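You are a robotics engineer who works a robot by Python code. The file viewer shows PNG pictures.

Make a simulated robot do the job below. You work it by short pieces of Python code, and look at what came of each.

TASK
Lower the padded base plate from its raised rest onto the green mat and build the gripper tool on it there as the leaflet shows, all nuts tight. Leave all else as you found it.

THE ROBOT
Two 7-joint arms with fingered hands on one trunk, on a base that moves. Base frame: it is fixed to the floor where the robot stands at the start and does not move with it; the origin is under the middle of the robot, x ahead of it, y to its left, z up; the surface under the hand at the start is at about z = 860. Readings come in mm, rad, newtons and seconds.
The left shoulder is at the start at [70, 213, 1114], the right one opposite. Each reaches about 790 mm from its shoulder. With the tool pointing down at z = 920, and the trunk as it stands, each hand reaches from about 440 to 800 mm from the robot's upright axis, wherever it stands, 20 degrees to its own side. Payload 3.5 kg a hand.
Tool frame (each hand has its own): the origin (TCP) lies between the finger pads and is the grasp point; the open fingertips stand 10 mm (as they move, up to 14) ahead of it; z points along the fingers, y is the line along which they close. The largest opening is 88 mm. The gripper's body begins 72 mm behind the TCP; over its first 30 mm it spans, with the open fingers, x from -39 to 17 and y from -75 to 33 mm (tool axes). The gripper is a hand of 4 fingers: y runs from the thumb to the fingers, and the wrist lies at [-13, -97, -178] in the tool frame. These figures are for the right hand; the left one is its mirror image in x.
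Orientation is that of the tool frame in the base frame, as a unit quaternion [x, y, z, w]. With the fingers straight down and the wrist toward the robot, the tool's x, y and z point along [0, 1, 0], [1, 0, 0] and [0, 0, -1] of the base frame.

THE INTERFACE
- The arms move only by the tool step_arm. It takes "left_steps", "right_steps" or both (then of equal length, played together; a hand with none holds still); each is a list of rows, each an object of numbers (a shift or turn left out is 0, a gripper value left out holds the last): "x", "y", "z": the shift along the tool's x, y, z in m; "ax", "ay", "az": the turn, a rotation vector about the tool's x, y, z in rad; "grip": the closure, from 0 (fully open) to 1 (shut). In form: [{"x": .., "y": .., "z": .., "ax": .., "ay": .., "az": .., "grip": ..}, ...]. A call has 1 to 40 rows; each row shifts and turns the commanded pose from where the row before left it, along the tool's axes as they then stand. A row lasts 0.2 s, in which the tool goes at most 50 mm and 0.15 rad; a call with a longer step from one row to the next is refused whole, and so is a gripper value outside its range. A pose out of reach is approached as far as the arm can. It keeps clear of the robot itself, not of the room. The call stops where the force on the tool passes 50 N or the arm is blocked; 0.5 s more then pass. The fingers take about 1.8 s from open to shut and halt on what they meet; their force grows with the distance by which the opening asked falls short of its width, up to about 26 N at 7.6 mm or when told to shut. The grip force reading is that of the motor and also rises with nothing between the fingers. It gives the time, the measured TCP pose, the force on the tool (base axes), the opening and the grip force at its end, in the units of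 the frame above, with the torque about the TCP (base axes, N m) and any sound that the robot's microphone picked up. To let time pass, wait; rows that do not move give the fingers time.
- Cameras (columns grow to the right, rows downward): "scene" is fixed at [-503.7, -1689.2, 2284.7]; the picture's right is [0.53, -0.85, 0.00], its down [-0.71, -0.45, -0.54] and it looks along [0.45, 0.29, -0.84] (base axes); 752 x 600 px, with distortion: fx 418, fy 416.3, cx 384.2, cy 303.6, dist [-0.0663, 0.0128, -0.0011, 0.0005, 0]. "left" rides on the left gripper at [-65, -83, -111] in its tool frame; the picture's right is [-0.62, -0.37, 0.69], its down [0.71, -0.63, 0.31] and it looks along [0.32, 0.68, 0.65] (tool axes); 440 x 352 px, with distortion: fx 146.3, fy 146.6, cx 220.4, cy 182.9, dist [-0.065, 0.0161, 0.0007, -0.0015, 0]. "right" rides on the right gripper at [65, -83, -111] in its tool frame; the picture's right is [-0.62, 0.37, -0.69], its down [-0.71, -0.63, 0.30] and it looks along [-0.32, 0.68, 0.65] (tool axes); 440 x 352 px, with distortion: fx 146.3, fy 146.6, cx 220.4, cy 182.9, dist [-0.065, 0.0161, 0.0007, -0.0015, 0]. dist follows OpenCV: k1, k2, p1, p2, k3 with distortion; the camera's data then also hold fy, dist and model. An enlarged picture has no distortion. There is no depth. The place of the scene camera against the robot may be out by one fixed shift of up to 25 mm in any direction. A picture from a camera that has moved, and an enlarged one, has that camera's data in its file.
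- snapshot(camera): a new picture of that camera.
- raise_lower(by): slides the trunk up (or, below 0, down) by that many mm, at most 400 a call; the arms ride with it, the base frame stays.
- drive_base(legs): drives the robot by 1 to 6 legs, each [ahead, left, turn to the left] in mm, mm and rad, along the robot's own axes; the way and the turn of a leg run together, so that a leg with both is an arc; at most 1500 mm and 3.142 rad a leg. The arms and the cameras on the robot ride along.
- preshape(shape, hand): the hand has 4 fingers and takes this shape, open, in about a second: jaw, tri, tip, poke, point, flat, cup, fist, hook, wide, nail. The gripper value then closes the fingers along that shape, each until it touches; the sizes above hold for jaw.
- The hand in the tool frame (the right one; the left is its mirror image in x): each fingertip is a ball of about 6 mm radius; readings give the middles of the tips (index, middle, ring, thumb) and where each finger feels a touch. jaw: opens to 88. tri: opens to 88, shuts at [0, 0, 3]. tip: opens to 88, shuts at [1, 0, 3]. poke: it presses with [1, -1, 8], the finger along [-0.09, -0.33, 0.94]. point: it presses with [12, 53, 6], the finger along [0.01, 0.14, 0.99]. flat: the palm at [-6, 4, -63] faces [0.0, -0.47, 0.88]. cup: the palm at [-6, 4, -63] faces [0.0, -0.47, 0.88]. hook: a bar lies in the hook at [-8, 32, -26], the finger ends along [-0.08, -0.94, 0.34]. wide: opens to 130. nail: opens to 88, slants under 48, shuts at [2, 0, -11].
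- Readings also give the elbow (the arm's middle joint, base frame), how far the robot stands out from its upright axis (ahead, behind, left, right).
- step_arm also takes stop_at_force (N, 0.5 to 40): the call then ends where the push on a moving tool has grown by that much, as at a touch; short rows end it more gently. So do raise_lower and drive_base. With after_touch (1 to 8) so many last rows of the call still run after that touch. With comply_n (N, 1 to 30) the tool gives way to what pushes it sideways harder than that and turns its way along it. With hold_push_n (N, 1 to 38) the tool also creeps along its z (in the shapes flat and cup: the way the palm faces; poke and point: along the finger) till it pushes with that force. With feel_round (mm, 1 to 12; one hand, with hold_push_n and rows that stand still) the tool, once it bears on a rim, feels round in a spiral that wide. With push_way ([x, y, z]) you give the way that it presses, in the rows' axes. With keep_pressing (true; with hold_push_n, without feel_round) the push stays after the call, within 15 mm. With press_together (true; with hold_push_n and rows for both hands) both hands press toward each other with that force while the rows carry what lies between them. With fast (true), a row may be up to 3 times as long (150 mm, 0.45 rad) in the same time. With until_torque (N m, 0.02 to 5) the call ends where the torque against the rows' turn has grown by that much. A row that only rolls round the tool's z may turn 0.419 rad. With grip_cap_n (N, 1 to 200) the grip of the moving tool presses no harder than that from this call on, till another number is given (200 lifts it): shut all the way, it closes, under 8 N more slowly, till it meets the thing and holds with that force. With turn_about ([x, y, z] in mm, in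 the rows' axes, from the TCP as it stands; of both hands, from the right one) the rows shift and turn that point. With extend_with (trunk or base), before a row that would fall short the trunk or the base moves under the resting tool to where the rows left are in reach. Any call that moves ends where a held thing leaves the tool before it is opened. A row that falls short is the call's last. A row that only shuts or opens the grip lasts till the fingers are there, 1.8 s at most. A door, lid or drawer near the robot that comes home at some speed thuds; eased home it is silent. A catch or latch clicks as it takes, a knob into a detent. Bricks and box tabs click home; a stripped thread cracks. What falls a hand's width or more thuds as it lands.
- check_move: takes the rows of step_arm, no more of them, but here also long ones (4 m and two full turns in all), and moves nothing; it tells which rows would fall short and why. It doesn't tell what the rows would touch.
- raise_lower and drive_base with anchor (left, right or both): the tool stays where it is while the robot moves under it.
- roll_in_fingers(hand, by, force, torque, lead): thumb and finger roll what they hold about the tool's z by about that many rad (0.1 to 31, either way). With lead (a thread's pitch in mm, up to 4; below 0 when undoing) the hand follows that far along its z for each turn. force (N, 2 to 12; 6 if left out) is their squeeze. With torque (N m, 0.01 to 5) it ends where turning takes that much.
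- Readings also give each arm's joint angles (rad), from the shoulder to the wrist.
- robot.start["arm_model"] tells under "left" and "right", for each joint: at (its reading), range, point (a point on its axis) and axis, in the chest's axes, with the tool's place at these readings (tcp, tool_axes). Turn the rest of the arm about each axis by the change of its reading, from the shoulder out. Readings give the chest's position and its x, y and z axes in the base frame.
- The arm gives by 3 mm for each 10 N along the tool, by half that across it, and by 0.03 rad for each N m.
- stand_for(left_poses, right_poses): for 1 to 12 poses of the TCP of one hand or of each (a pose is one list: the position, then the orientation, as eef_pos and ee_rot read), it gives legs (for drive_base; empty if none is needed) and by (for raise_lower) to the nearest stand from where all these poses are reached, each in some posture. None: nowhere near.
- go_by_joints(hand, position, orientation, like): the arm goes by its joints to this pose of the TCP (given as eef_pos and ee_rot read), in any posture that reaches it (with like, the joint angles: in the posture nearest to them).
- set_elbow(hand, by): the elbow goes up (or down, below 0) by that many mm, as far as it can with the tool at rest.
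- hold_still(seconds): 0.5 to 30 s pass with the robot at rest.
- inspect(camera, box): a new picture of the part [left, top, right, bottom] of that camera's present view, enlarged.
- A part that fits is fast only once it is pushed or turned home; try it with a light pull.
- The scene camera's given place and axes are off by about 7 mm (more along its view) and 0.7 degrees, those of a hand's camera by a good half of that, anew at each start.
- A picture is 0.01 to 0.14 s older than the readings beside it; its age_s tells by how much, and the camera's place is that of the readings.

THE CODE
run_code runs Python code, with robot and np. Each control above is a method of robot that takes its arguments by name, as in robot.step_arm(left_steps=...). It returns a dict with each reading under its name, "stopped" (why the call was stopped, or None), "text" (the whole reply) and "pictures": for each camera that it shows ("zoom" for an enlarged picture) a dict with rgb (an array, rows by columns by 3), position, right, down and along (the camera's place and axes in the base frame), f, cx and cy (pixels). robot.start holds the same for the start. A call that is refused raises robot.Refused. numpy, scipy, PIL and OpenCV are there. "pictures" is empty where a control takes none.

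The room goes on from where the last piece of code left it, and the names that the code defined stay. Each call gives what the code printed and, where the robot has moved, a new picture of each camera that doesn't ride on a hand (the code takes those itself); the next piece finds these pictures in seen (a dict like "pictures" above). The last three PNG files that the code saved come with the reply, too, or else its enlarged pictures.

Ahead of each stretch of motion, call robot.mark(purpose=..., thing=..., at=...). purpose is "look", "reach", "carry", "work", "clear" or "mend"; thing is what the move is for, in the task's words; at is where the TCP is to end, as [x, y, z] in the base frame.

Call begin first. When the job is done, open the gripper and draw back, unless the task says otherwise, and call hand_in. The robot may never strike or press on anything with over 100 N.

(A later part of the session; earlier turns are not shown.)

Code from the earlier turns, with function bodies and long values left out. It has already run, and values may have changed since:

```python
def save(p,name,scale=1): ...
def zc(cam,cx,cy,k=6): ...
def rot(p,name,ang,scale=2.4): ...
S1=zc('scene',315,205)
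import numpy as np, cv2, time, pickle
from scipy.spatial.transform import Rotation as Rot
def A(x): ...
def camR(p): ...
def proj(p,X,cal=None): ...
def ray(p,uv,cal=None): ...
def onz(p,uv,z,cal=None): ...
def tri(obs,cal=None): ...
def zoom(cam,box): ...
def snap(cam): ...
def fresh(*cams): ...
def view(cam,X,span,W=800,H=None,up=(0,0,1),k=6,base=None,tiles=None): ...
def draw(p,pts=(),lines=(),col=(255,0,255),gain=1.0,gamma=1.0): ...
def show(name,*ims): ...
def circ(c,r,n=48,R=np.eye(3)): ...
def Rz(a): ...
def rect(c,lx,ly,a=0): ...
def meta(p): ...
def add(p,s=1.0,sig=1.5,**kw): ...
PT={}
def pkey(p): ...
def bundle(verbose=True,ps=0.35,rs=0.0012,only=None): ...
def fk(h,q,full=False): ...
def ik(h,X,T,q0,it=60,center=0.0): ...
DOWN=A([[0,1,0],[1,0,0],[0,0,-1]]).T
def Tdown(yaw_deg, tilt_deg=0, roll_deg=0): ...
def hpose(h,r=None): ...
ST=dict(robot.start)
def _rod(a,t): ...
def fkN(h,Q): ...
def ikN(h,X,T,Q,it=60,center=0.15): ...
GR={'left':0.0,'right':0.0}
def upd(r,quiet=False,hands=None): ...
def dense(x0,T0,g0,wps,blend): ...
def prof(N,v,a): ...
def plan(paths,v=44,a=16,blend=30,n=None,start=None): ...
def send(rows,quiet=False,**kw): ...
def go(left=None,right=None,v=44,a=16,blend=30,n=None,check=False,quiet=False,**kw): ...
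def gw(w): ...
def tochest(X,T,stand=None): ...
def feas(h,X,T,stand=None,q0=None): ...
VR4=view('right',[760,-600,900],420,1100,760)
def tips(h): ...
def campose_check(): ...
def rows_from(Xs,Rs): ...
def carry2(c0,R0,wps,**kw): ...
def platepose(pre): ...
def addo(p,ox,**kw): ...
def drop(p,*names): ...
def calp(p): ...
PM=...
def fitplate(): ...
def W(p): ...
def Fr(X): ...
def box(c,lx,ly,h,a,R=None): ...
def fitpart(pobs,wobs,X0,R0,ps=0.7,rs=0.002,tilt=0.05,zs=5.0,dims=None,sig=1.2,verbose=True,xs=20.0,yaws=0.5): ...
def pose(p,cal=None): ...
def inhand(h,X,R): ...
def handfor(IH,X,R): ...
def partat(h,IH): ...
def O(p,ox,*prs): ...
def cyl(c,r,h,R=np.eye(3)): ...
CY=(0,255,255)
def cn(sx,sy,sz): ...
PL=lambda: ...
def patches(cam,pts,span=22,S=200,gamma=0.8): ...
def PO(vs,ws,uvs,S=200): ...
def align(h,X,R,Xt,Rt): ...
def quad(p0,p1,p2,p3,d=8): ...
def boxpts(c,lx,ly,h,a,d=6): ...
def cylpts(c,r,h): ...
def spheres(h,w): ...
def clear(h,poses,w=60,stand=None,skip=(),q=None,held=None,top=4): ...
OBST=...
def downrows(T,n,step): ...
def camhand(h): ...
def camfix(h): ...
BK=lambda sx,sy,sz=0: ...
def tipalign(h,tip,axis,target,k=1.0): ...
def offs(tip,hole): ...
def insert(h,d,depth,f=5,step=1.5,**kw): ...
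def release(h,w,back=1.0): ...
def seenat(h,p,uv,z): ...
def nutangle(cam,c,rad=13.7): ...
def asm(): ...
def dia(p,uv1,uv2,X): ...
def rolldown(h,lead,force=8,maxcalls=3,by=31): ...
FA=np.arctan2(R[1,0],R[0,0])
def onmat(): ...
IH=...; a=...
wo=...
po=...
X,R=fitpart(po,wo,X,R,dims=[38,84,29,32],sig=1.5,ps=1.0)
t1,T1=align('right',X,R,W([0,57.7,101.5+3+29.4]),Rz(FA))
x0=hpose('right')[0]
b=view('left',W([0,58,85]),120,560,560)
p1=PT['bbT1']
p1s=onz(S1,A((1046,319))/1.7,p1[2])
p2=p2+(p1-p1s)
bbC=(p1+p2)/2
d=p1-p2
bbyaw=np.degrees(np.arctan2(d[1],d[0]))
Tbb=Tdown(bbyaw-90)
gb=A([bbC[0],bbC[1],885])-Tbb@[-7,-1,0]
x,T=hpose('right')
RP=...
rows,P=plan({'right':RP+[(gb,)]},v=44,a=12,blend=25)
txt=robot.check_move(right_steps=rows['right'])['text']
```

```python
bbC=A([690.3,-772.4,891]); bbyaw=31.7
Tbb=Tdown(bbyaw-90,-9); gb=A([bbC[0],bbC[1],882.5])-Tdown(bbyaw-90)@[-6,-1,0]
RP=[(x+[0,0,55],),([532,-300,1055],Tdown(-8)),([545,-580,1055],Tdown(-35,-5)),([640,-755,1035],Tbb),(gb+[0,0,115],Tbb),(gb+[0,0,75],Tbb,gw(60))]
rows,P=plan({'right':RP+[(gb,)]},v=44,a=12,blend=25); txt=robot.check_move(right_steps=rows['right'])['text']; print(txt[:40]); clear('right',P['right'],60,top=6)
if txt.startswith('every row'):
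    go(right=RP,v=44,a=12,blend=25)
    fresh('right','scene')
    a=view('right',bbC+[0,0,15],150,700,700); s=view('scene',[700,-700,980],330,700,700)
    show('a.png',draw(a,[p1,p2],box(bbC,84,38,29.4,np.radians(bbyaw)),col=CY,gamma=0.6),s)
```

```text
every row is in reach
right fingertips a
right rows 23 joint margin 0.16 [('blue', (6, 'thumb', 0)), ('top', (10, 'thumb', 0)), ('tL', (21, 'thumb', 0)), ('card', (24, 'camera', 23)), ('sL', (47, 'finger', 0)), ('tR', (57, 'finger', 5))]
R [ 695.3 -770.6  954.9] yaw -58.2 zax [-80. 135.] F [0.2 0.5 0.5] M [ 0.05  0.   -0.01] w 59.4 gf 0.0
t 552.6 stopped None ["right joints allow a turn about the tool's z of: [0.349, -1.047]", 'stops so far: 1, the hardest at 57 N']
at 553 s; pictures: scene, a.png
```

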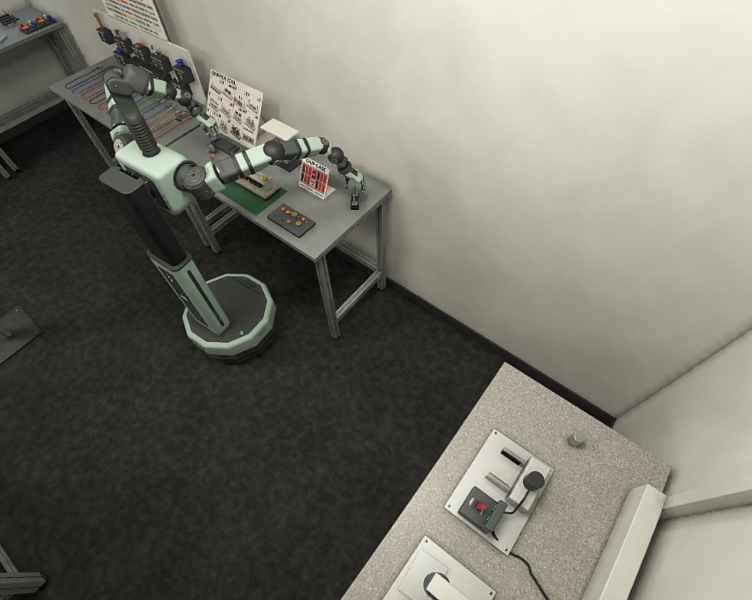

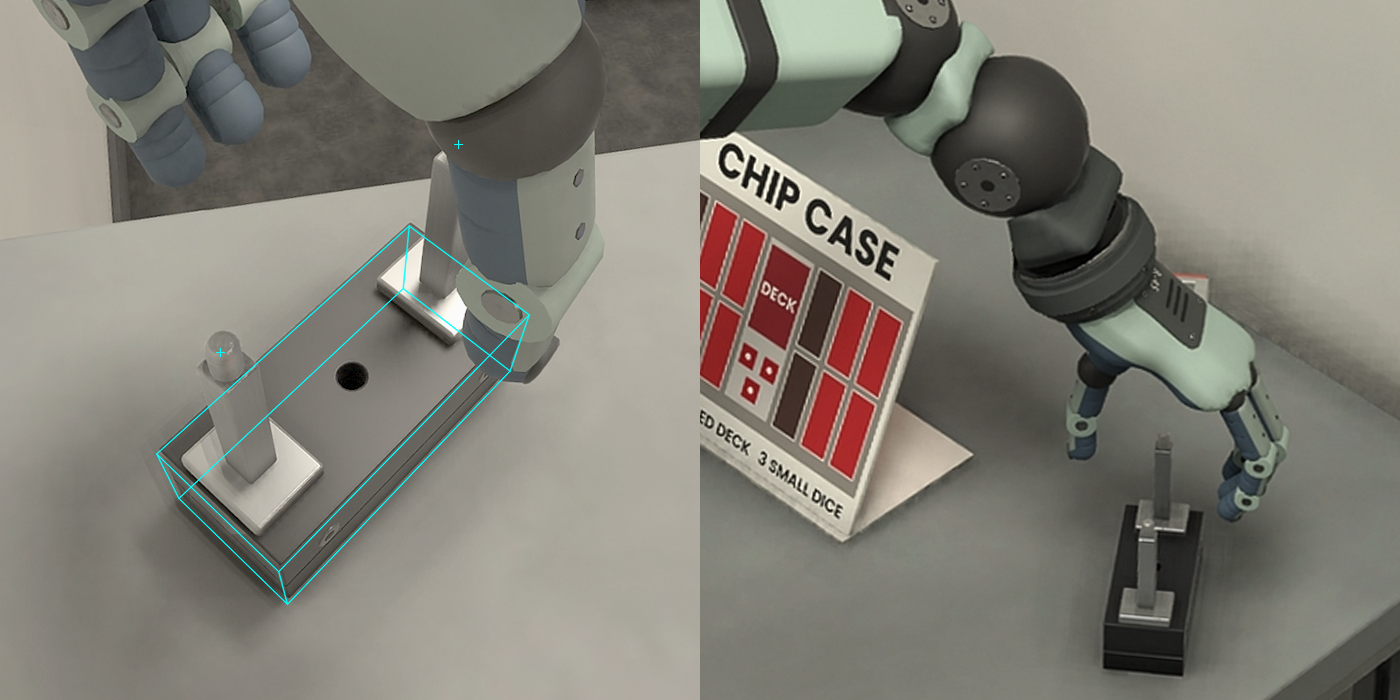

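```python
B2=seenat('right',a,(352,376),891)
gb=B2+[0,0,-8.5]-Tdown(bbyaw-90)@[-6,-1,0]
go(right=[(gb+[0,0,22],Tbb,gw(56))],v=20,a=8,quiet=True)
go(right=[(gb,Tbb)],v=5,a=4,stop_at_force=3)
fresh('right','scene')
a=view('right',bbC+[0,0,25],130,600,600); s=view('scene',[700,-720,950],260,600,600)
show('a.png',draw(a,[],box(bbC,84,38,29.4,np.radians(bbyaw)),col=CY,gamma=0.6),s)
```

```text
seen [ 690.26 -772.04  890.82] camfix [ 0.73  1.41 -0.36]
R [ 694.2 -773.1  882.1] yaw -58.2 zax [-80. 135.] F [-0.2  0.3  0.1] M [-0.04  0.01 -0.01] w 57.0 gf 0.1
t 555.7 stopped None ["right joints allow a turn about the tool's z of: [0.175, -0.873]", 'stops so far: 1, the hardest at 57 N']
at 556 s; pictures: scene, a.png
```

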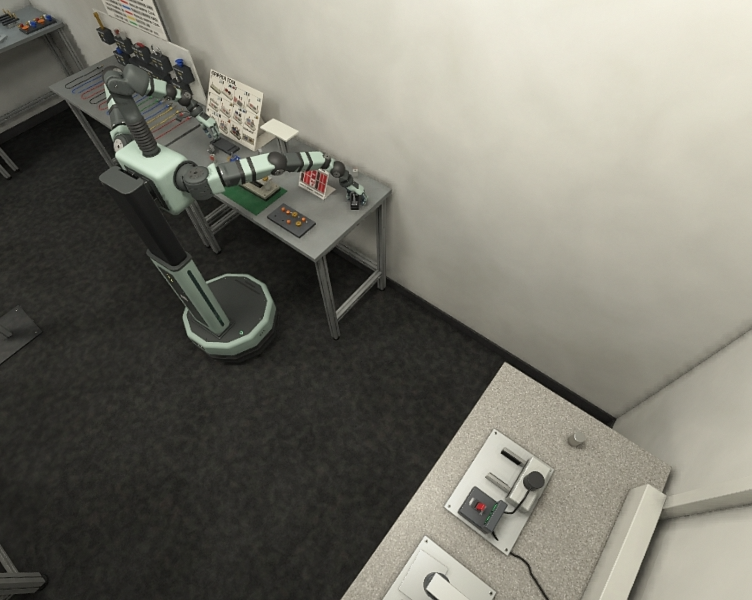

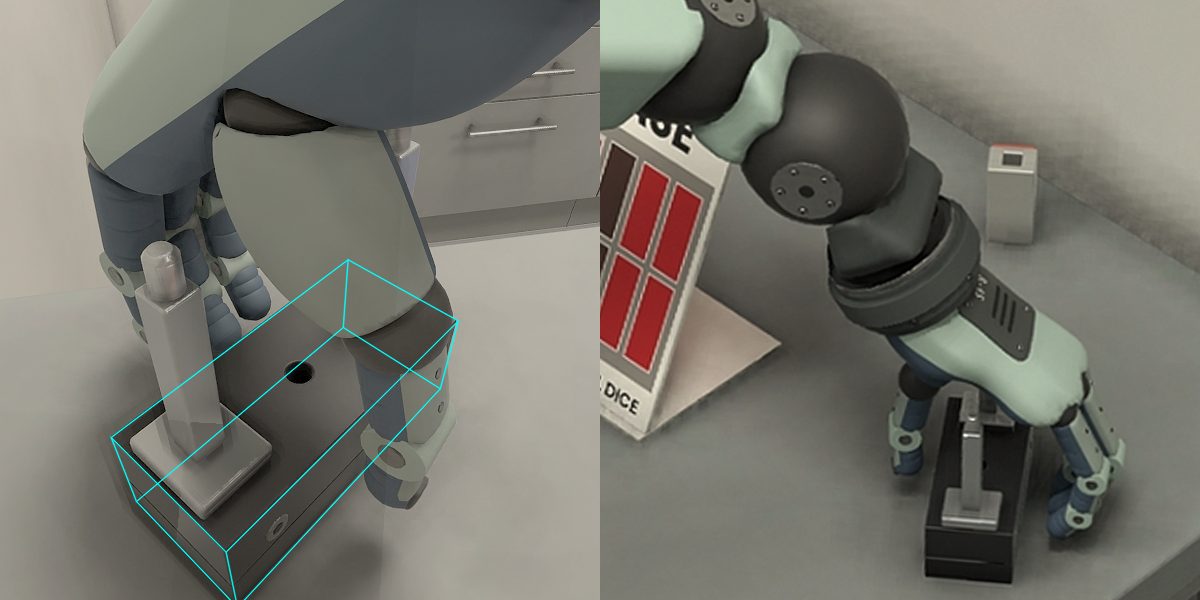

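```python
r=send({'right':[{'grip':1.0}]},grip_cap_n=15); print(ST['right_fingertips'])
robot.mark(purpose='carry',thing='black gripper body',at=[float(v) for v in W([0,-52,81])])
x,T=hpose('right'); IH=inhand('right',B2,Rz(np.radians(bbyaw-90)))
rows,_=plan({'right':[(x+[0,0,20],)]},v=8,a=5); rows['right']+=[{}]
r=send(rows); print(ST['right_fingertips'])
fresh('right','scene'); X,R=partat('right',IH)
a=view('right',X+[0,0,15],130,700,700); s=view('scene',X+[0,0,10],150,600,700)
show('a.png',draw(a,[X+R@[0,31,56]],box(X,38,84,29.4,0,R),col=CY,gamma=0.6),draw(s,[X+R@[0,-31,56]],box(X,38,84,29.4,0,R),col=CY,gamma=0.6))
```

```text
R [ 694.3 -773.   882.2] yaw -58.1 zax [-82. 136.] F [-0.3  1.1  0. ] M [-0.03  0.    0.  ] w 34.3 gf 14.8
t 557.2 stopped None ['left_mean force: [0.17, -0.13, 0.16]', 'right_mean force: [0.14, -0.06, -0.07]', 'right_touch: [[4.9, 16.0, 3.2], [-9.3, 15.5, 2.9], [-23.2, 13.5, 0.8], [-0.2, -23.2, 1.9]]', "right joints allow a turn about the tool's z of: [0.175, -0.873]", 'stops so far: 1, the hardest at 57 N']
[[4.9, 19.3, 3.5], [-8.2, 20.3, 2.8], [-24.0, 18.3, 1.4], [-0.3, -28.4, 2.3]]
R [ 696.1 -771.   901.2] yaw -58.4 zax [-89. 132.] F [ 0.2  0.6 -2.4] M [-0.01  0.01 -0.02] w 30.8 gf 15.3
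t 558.5 stopped None ['right_touch: [[5.7, 15.7, 2.8], [-8.4, 16.0, 4.1], [-23.0, 14.2, 1.1], [1.1, -22.5, 2.4]]', "right joints allow a turn about the tool's z of: [0.175, -1.047]", 'stops so far: 1, the hardest at 57 N']
[[6.0, 18.9, 2.8], [-8.4, 19.5, 4.4], [-24.0, 18.1, -0.3], [0.6, -26.5, 2.2]]
at 558 s; pictures: scene, a.png
```

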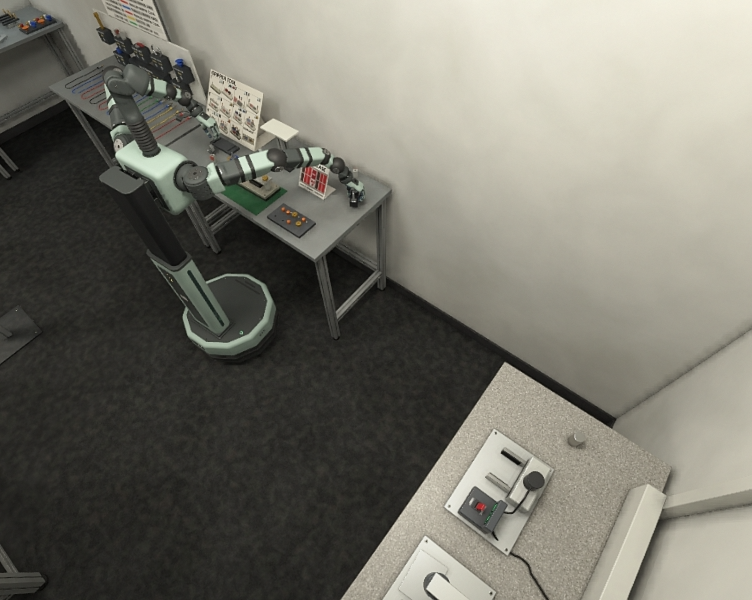

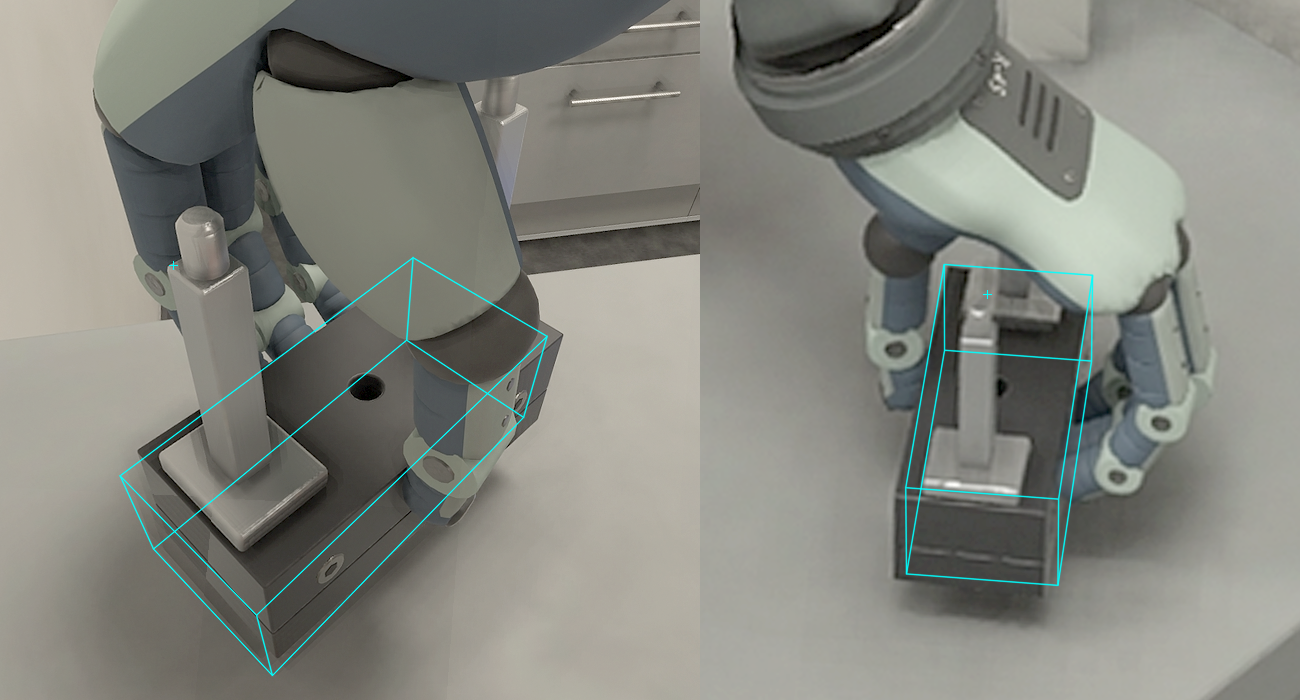

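```python
po=O(a,0,((0,31,56),(200,216)),((0,0,0),(366,387)),(cn(1,1,0),(137,450)),(cn(-1,1,0),(264,587)),(cn(-1,-1,0),(563,335)))+O(s,700,(cn(1,-1,0),(1047,505)),(cn(-1,-1,0),(895,492)),(cn(-1,-1,1),(895,578)),(cn(1,-1,1),(1043,594)),((0,-31,56),(979,305)))
X,R=fitpart(po,[],X,R,dims=[37.7,83.8,29.4],sig=2,tilt=0.2,ps=1.0)
IH=inhand('right',X,R); print(IH[0],Rot.from_matrix(IH[1]@DOWN).as_euler('xyz',degrees=True))
tg,Tg=handfor(IH,W([0,-57.7,101.5+7+29.4]),Rz(FA)); print(tg,Tg[:,2],feas('right',tg,Tg))
held=boxpts([0,0,0],38,84,29,0,10)@IH[1].T+IH[0]; x,T=hpose('right')
RP=[(x+[0,-3,70],),([640,-750,1030],),([545,-600,1050],Tdown(-30,-7)),([527,-400,1052],Tg),(tg+[0,-12,22],Tg),(tg+[0,0,10],),(tg,)]
rows,P=plan({'right':RP},v=34,a=8,blend=22); txt=robot.check_move(right_steps=rows['right'])['text']; print(txt[:40]); clear('right',P['right'],38,held=held)
```

```text
part [ 688.89 -770.95  912.13] yaw -60.7 tilt(mrad) [-20. -32.] sd [0.76 0.69 0.82] [6. 4. 6.] dims [37.35 83.2  31.02]
 px [1.2 0.1 1.9 0.7 1.2 2.6 2.3 1.1 0.2 1.1]
 camshift [('right', [0.2, -0.2, -0.0]), ('scene', [-0.0, 0.1, -0.0])]
[ -6.18  -5.52 -10.14] [-8.1   2.63  2.01]
[ 531.4  -304.5  1018.63] [-0.14 -0.04 -0.99] err 0 margin 0.34 q [2.31 0.21 0.93 2.17 1.   0.1  0.27] elbow [ 399. -480. 1407.]
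every row is in reach
right fingertips a
right rows 23 joint margin 0.21 [('tR', (17, 'held', 23)), ('card', (34, 'camera', 0)), ('sR', (36, 'held', 23)), ('blue', (37, 'held', 23))]
at 558 s; pictures: scene
```

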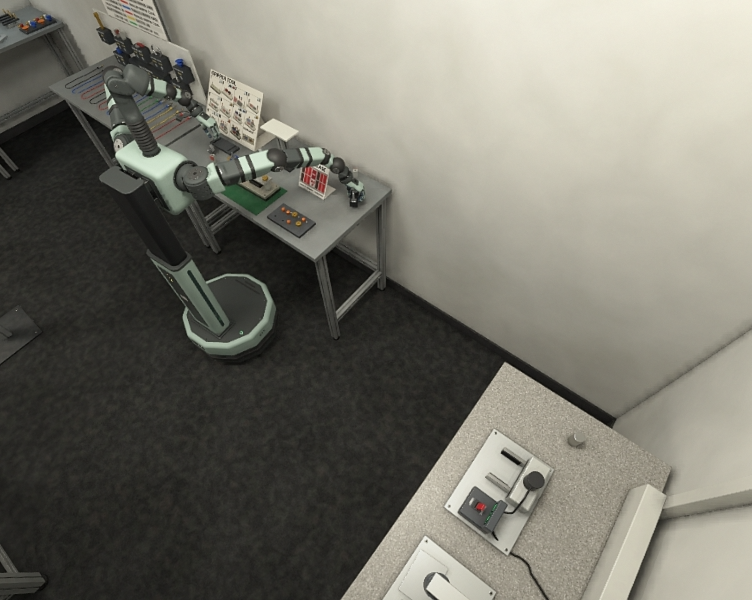

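```python
send(rows); print(ST['right_fingertips'])
fresh('right','left'); st=W(PM['tR'])
a=view('right',st+[0,0,12],170,800,800); b=view('left',st+[0,0,18],150,700,800)
show('a.png',draw(a,PL(),col=CY,gamma=0.65),draw(b,PL(),col=CY,gamma=0.65))
```

```text
R [ 532.5 -302.8 1021. ] yaw -2.0 zax [-140.  -36.] F [-0.2 -0.7 -2.5] M [ 0.02  0.01 -0.01] w 31.2 gf 15.0
t 564.2 stopped None ['right_touch: [[4.5, 16.5, 3.1], [-8.7, 16.5, 3.1], [-23.0, 14.4, 0.9], [0.0, -23.5, 2.3]]', "right joints allow a turn about the tool's z of: [1.396, -3.665]", 'stops so far: 1, the hardest at 57 N']
[[4.9, 18.8, 3.4], [-8.9, 19.5, 2.9], [-22.5, 18.3, -0.2], [0.0, -26.2, 2.2]]
at 564 s; pictures: scene, a.png
```

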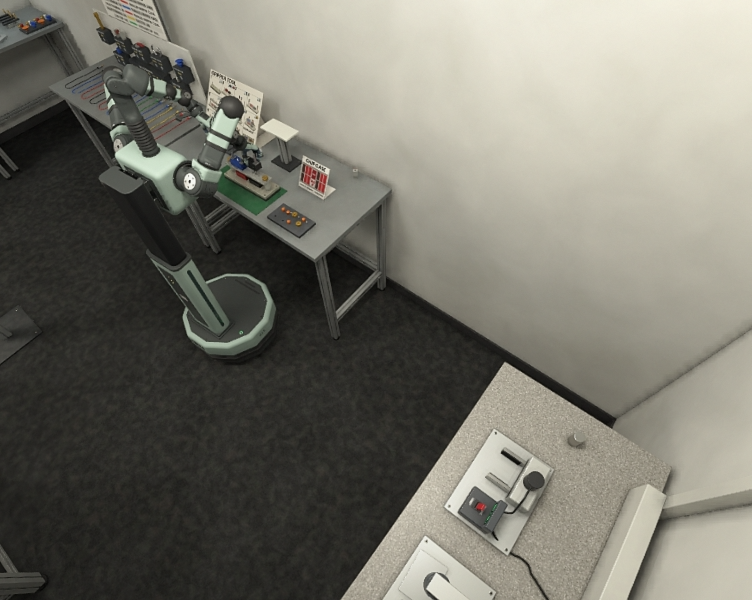

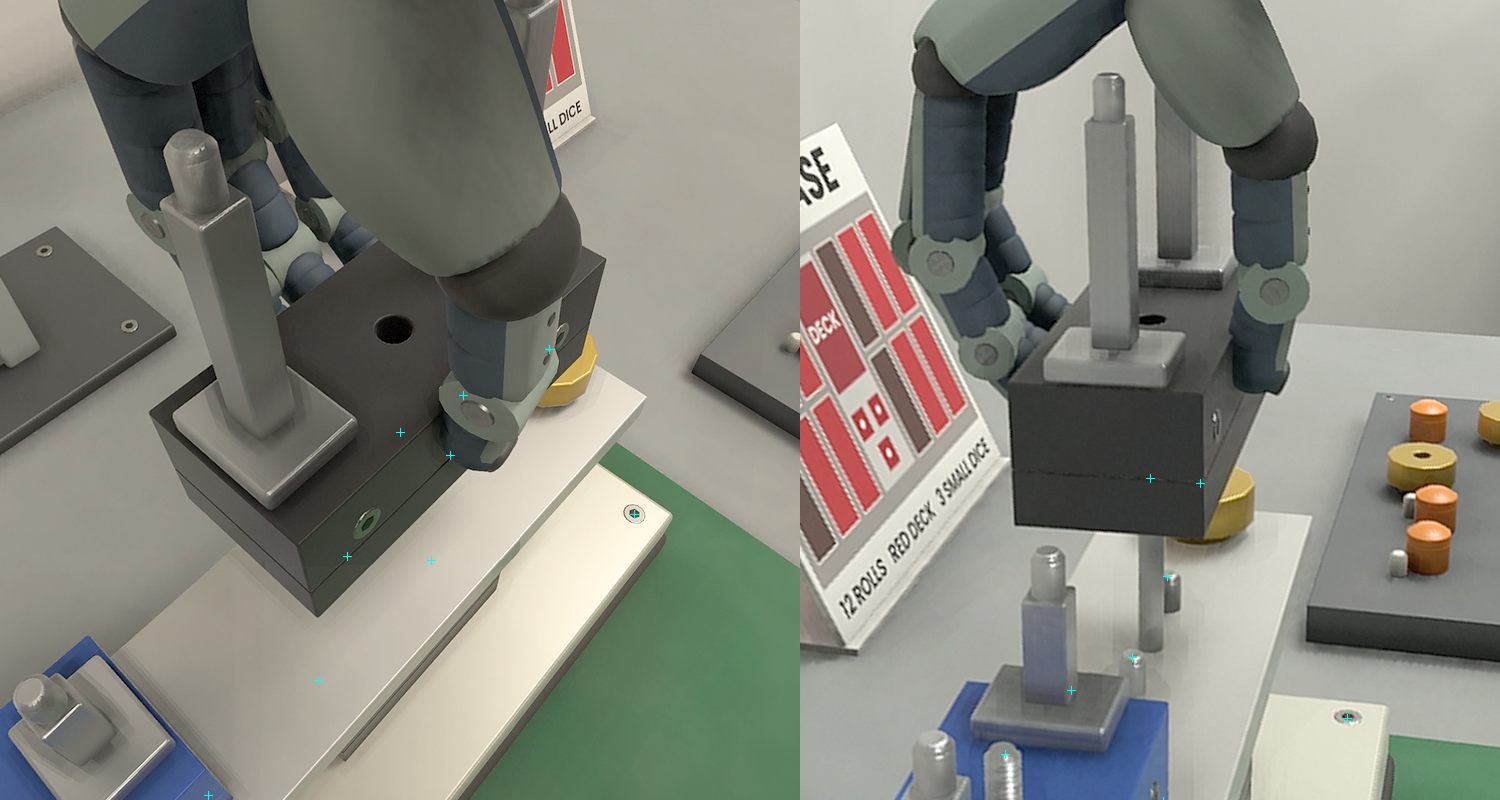

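```python
wo=O(a,0,(W(PM['NR']),(634,513)),(W([-26.7,-138,60]),(647,397)),(W([0,26.7,122]),(31,690)),(W([18.8,15.8,89.4]),(88,635)),(PT['restNR'],(129,326)))+O(b,800,(W(PM['NR']),(1347,716)),(W([0,-57.7,60]),(1151,647)),(W(PM['tL']),(1003,748)),(W([0,26.7,122]),(1048,551)),(W([-26.7,-138,60]),(1311,516)))
po=O(a,0,((0,31,56),(188,143)),((0,0,0),(393,328)),(cn(1,1,0),(149,412)),(cn(-1,1,0),(298,546)),(cn(-1,1,1),(318,617)),(cn(-1,-1,0),(606,259)))+O(b,800,((0,31,56),(1108,76)),(cn(1,1,0),(1009,382)),(cn(-1,1,0),(1200,394)),(cn(-1,1,1),(1203,539)),(cn(1,1,1),(1015,524)),((0,0,0),(1153,319)))
X,R=partat('right',IH)
X,R=fitpart(po,wo,X,R,dims=[37.7,83.8,29.6],sig=1.5,ps=1.0,tilt=0.1)
print('top',Fr(X),'yaw',np.degrees(np.arctan2(R[1,0],R[0,0])-FA),'hole bottom',Fr(X+R@[0,0,-30]))
```

```text
part [ 526.68 -307.93 1029.66] yaw -4.3 tilt(mrad) [20.  8.] sd [0.23 0.37 0.3 ] [4. 4. 4.] dims [37.34 83.31 29.84]
 px [1.4 1.3 1.4 2.6 1.3 1.1 2.9 0.6 2.6 1.1 1.1 2.5 1.1 3.5 1.9 0.5 0.6 1.5 2.4 2.4 1.6 2.8]
 camshift [('right', [0.1, -0.4, -1.3]), ('left', [-0.8, -0.1, -1.0])]
top [ -0.71 -55.54 137.86] yaw -0.5602288687308232 hole bottom [ -1.3  -55.81 107.87]
at 564 s; pictures: none, as the robot has not moved
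```

```python
t1,T1=align('right',X,R,W([0,-57.7,101.5+3+29.7]),Rz(FA))
x0=hpose('right')[0]
rows,_=plan({'right':[(t1,T1)]},v=5,a=5); rows['right']+=[{}]+downrows(T1,4,1.8)+downrows(T1,6,4.5)+downrows(T1,8,1.8)
r=send(rows,stop_at_force=8); print('sank',x0-hpose('right')[0])
fresh('right'); b=view('right',W([0,-50,85]),130,560,560); show('a.png',draw(b,[],box(W([0,-57.7,89.6]),37.7,83.8,29.6,FA)+box(W([0,57.7,89.6]),37.7,83.8,29.6,FA),col=CY,gamma=0.65))
```

```text
R [ 530.9 -305.3  971.8] yaw -1.3 zax [-123.  -26.] F [0.6 0.  0.5] M [ 0.01 -0.04 -0.03] w 30.1 gf 14.7
t 569.4 stopped stopped in row 22 (right hand): the force on the tool changed by as much as was asked; the commanded pose now lies on the row's line, as far along as the tool got ['right_touch: [[4.8, 15.6, 4.2], [-10.0, 15.0, 3.0], [-22.9, 13.7, 0.9], [0.1, -22.9, 3.1]]', "right joints allow a turn about the tool's z of: [1.571, -3.491]", 'stops so far: 1, the hardest at 57 N', "stopped in row 22 (right hand): the force on the tool changed by as much as was asked; the commanded pose now lies on the row's line, as far along as the tool got"]
sank [ 1.6  2.5 49.2]
at 569 s; pictures: scene, a.png
```

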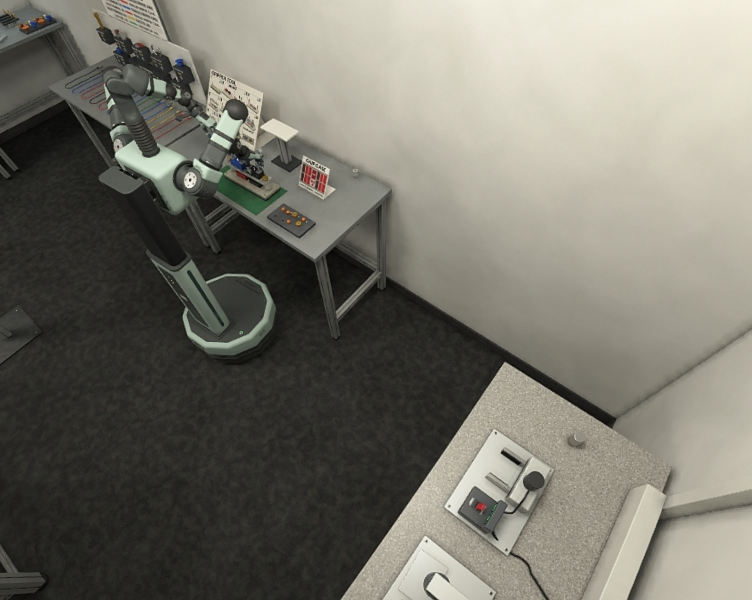

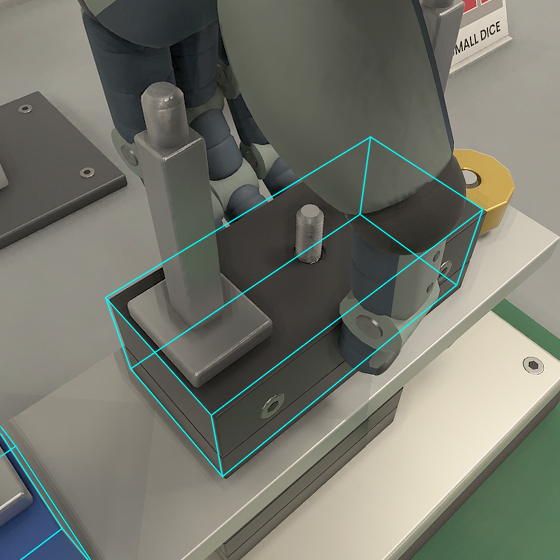

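```python
robot.mark(purpose='clear',thing='black gripper body',at=[float(v) for v in hpose('right')[0]+[0,0,80]])
release('right',58,0.3)
OBST['blackb']=np.concatenate([boxpts(W([0,-57.7,89.6]),38,84,29,FA)]+[cylpts(W([0,-57.7+y,145.6]),5,56) for y in(31,-31)]); OBST.pop('tL'); OBST.pop('tR')
x,T=hpose('right'); n3=PT['nut3']; Tn=Tdown(35)
robot.mark(purpose='reach',thing='nut',at=[float(v) for v in n3+[0,0,-2]])
RP=[(x+[0,0,70],),(x+[-8,-50,100],Tdown(5)),([480,-500,1020],Tn),(n3+[0,5,65],Tn),(n3+[0,0,24],Tn,gw(70))]
rows,P=plan({'right':RP},v=40,a=12,blend=22); txt=robot.check_move(right_steps=rows['right'])['text']; print(txt[:40]); clear('right',P['right'],58)
if txt.startswith('every row') and ST['right_grip_width']>52:
    send(rows)
    upd(robot.preshape(shape='tip',hand='right'),True); GR['right']=0.0
    fresh('right','left')
    a=view('right',n3+[0,0,-5],80,480,480); b=view('left',W([0,10,100]),170,700,700)
    show('a.png',draw(a,[n3],cyl(n3,13,10),col=CY,gamma=0.8),draw(b,PL(),box(W([0,-57.7,89.6]),37.7,83.8,29.6,FA),col=CY,gamma=0.7))
```

```text
released right 59.8 None [0.9, -0.1, 0.6]
every row is in reach
right fingertips a
right rows 15 joint margin 0.04 [('blackb', (6, 'thumb', 1)), ('top', (9, 'finger', 0)), ('sR', (41, 'finger', 0)), ('blue', (58, 'finger', 0))]
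R [ 463.7 -589.9  912.3] yaw 35.5 zax [ 4. -0.] F [ 0.2 -0.5  0.1] M [ 0.02 -0.04 -0.01] w 71.4 gf 0.1
t 574.9 stopped None ["right joints allow a turn about the tool's z of: [0.873, -2.618]", 'stops so far: 1, the hardest at 57 N']
at 576 s; pictures: scene, a.png
```

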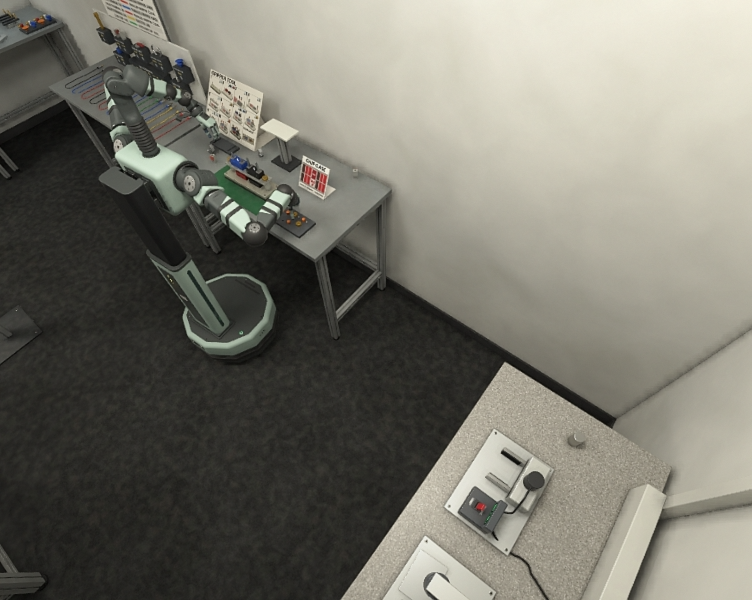

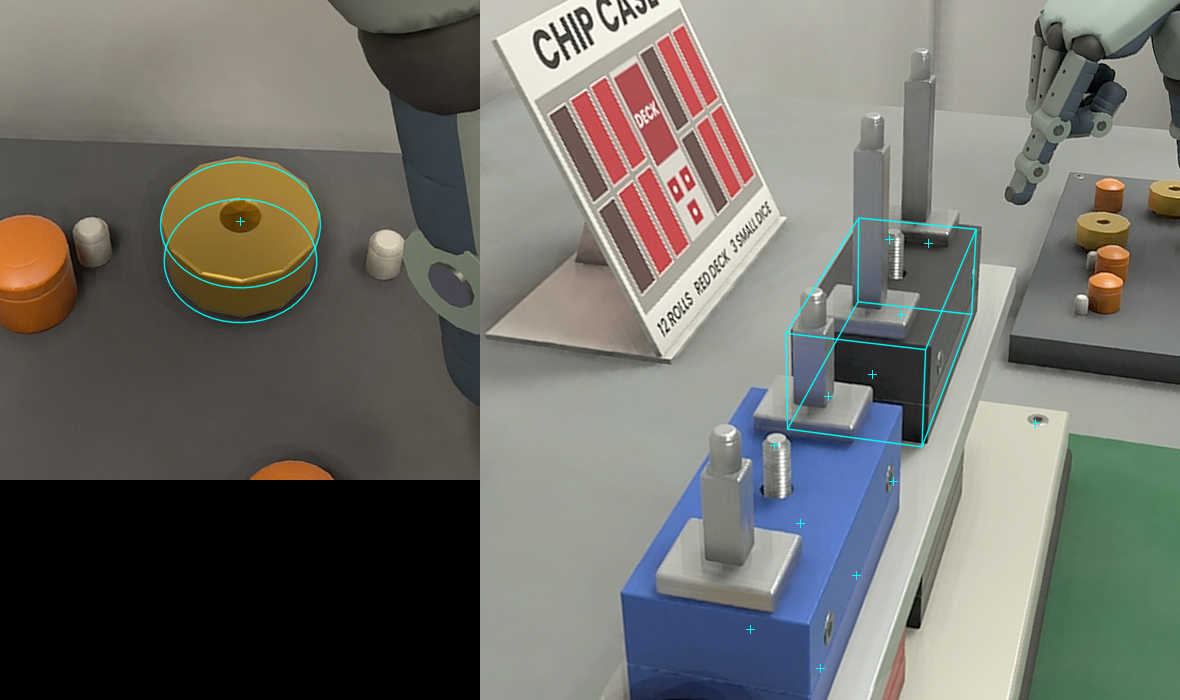

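```python
def nut_pick_carry(uv,a,ysd,Tn):
    N=seenat('right',a,uv,889.0)
    g=N+[0,0,-2.0]-Tn@[0.4,-0.8,0]
    rows,_=plan({'right':[(g+[0,0,10],Tn,gw(42)),(g,Tn,gw(37))]},v=6,a=4,blend=4); rows['right']+=[{'grip':1.0}]
    r=send(rows,grip_cap_n=7); print(ST['right_fingertips'])
    x,T=hpose('right'); IHn=A([0.2,-0.8,x[2]-N[2]]); print(IHn)
    if ST['stopped'] or not 16<ST['right_grip_width']<28: return None
    st=W([0,ysd,101.5]); T2=Tdown(np.degrees(FA)+25); tg=st+[0,0,4+13.5]-T2@IHn
    robot.mark(purpose='carry',thing='nut',at=[float(v) for v in tg+[0,0,-12]])
    RP=[(x+[0,3,60],),([480,-470,1050],T2),([505,min(tg[1]-25,-340),1078],),(tg+[-3,-10,62],),(tg+[0,0,30],),(tg,)]
    rows,P=plan({'right':RP},v=40,a=9,blend=20); clear('right',P['right'],28,held=cylpts([0,0,11],13,13))
    send(rows); print(ST['right_fingertips'])
    fresh('left','right')
    a=view('right',st+[0,0,4],70,600,600); b=view('left',st+[0,0,6],70,600,600)
    show('a.png',draw(a,[st],[A([st,st-[0,0,12]])],col=CY,gamma=0.7),draw(b,[st],[A([st,st-[0,0,12]])],col=CY,gamma=0.7))
    return a,b,st
a,b,st=nut_pick_carry((240,215),a,57.7,Tn)
```

```text
seen [ 463.9  -589.34  888.86] camfix [ 0.84 -0.23 -0.28]
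R [ 465.2 -588.4  888.4] yaw 35.2 zax [ 4. -0.] F [-0.4  0.5  0.1] M [ 0.03  0.   -0.04] w 18.5 gf 6.8
t 579.0 stopped None ['right_touch: [[0.0, 9.5, 3.0], -, -, [-0.2, -13.6, 1.5]]', "right joints allow a turn about the tool's z of: [1.047, -2.618]", 'stops so far: 1, the hardest at 57 N']
[[-0.1, 13.4, 3.3], [-7.4, -3.0, -43.9], [-20.8, -6.5, -49.8], [0.6, -18.3, 2.2]]
[ 0.2  -0.8  -0.46]
right rows 18 joint margin 0.00 [('blue', (13, 'finger', 18)), ('blackb', (27, 'held', 13)), ('top', (48, 'held', 18)), ('sL', (50, 'held', 18))]
R [ 480.1 -480.8 1042.8] yaw 22.4 zax [-3. -8.] F [ 0.  -0.3  0.6] M [0.01 0.01 0.03] w 0.9 gf 0.0
t 581.2 stopped stopped in row 9 (right hand): the held thing left the tool; the commanded pose is now the measured one ["right joints allow a turn about the tool's z of: [0.0, -2.793]", 'heard: thud', 'stops so far: 1, the hardest at 57 N', 'stopped in row 9 (right hand): the held thing left the tool; the commanded pose is now the measured one']
[[0.9, 5.5, 4.8], [-6.9, -2.6, -39.6], [-21.2, -6.2, -47.3], [0.5, -8.8, 2.9]]
at 581 s; pictures: scene, a.png
```

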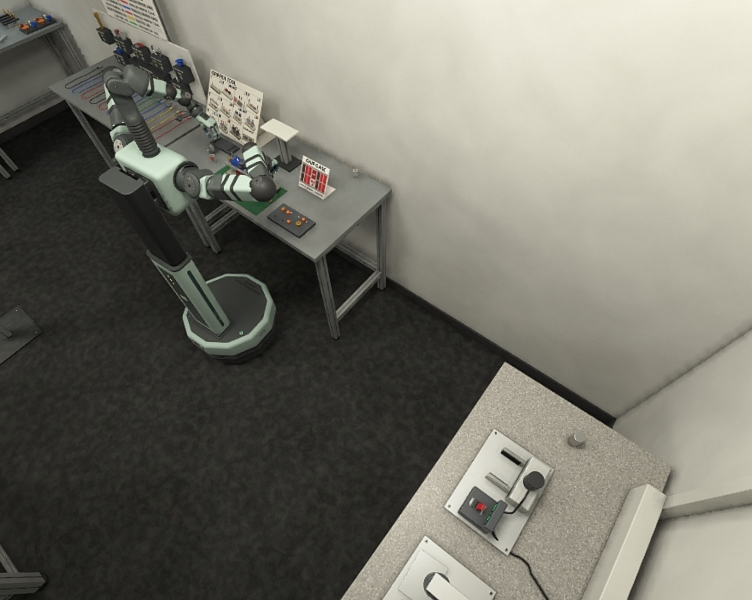

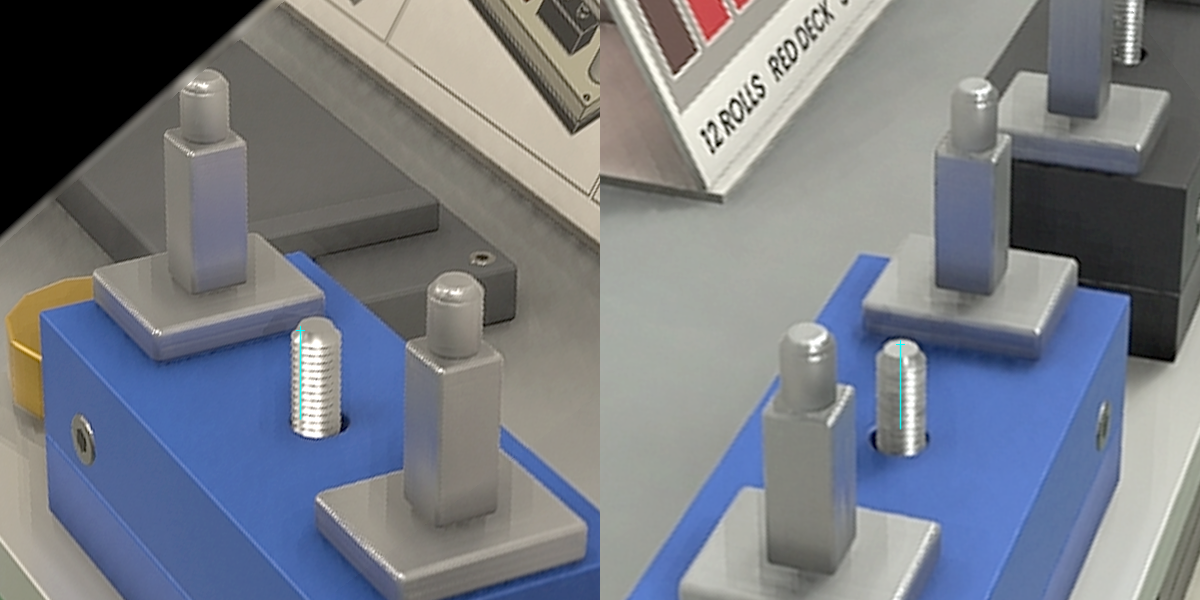

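```python
s=robot.snapshot(camera='scene')
from PIL import Image
Image.fromarray(s['pictures']['scene']['rgb']).resize((1504,1200),Image.LANCZOS).save('/tmp/sc.png')
s=robot.snapshot(camera='right')
Image.fromarray(s['pictures']['right']['rgb']).resize((1320,1056),Image.LANCZOS).save('/tmp/r.png')
s=robot.snapshot(camera='left')
Image.fromarray(s['pictures']['left']['rgb']).resize((1320,1056),Image.LANCZOS).save('/tmp/l.png')
```

```text
at 581 s; pictures: sc.png, r.png, l.png
```

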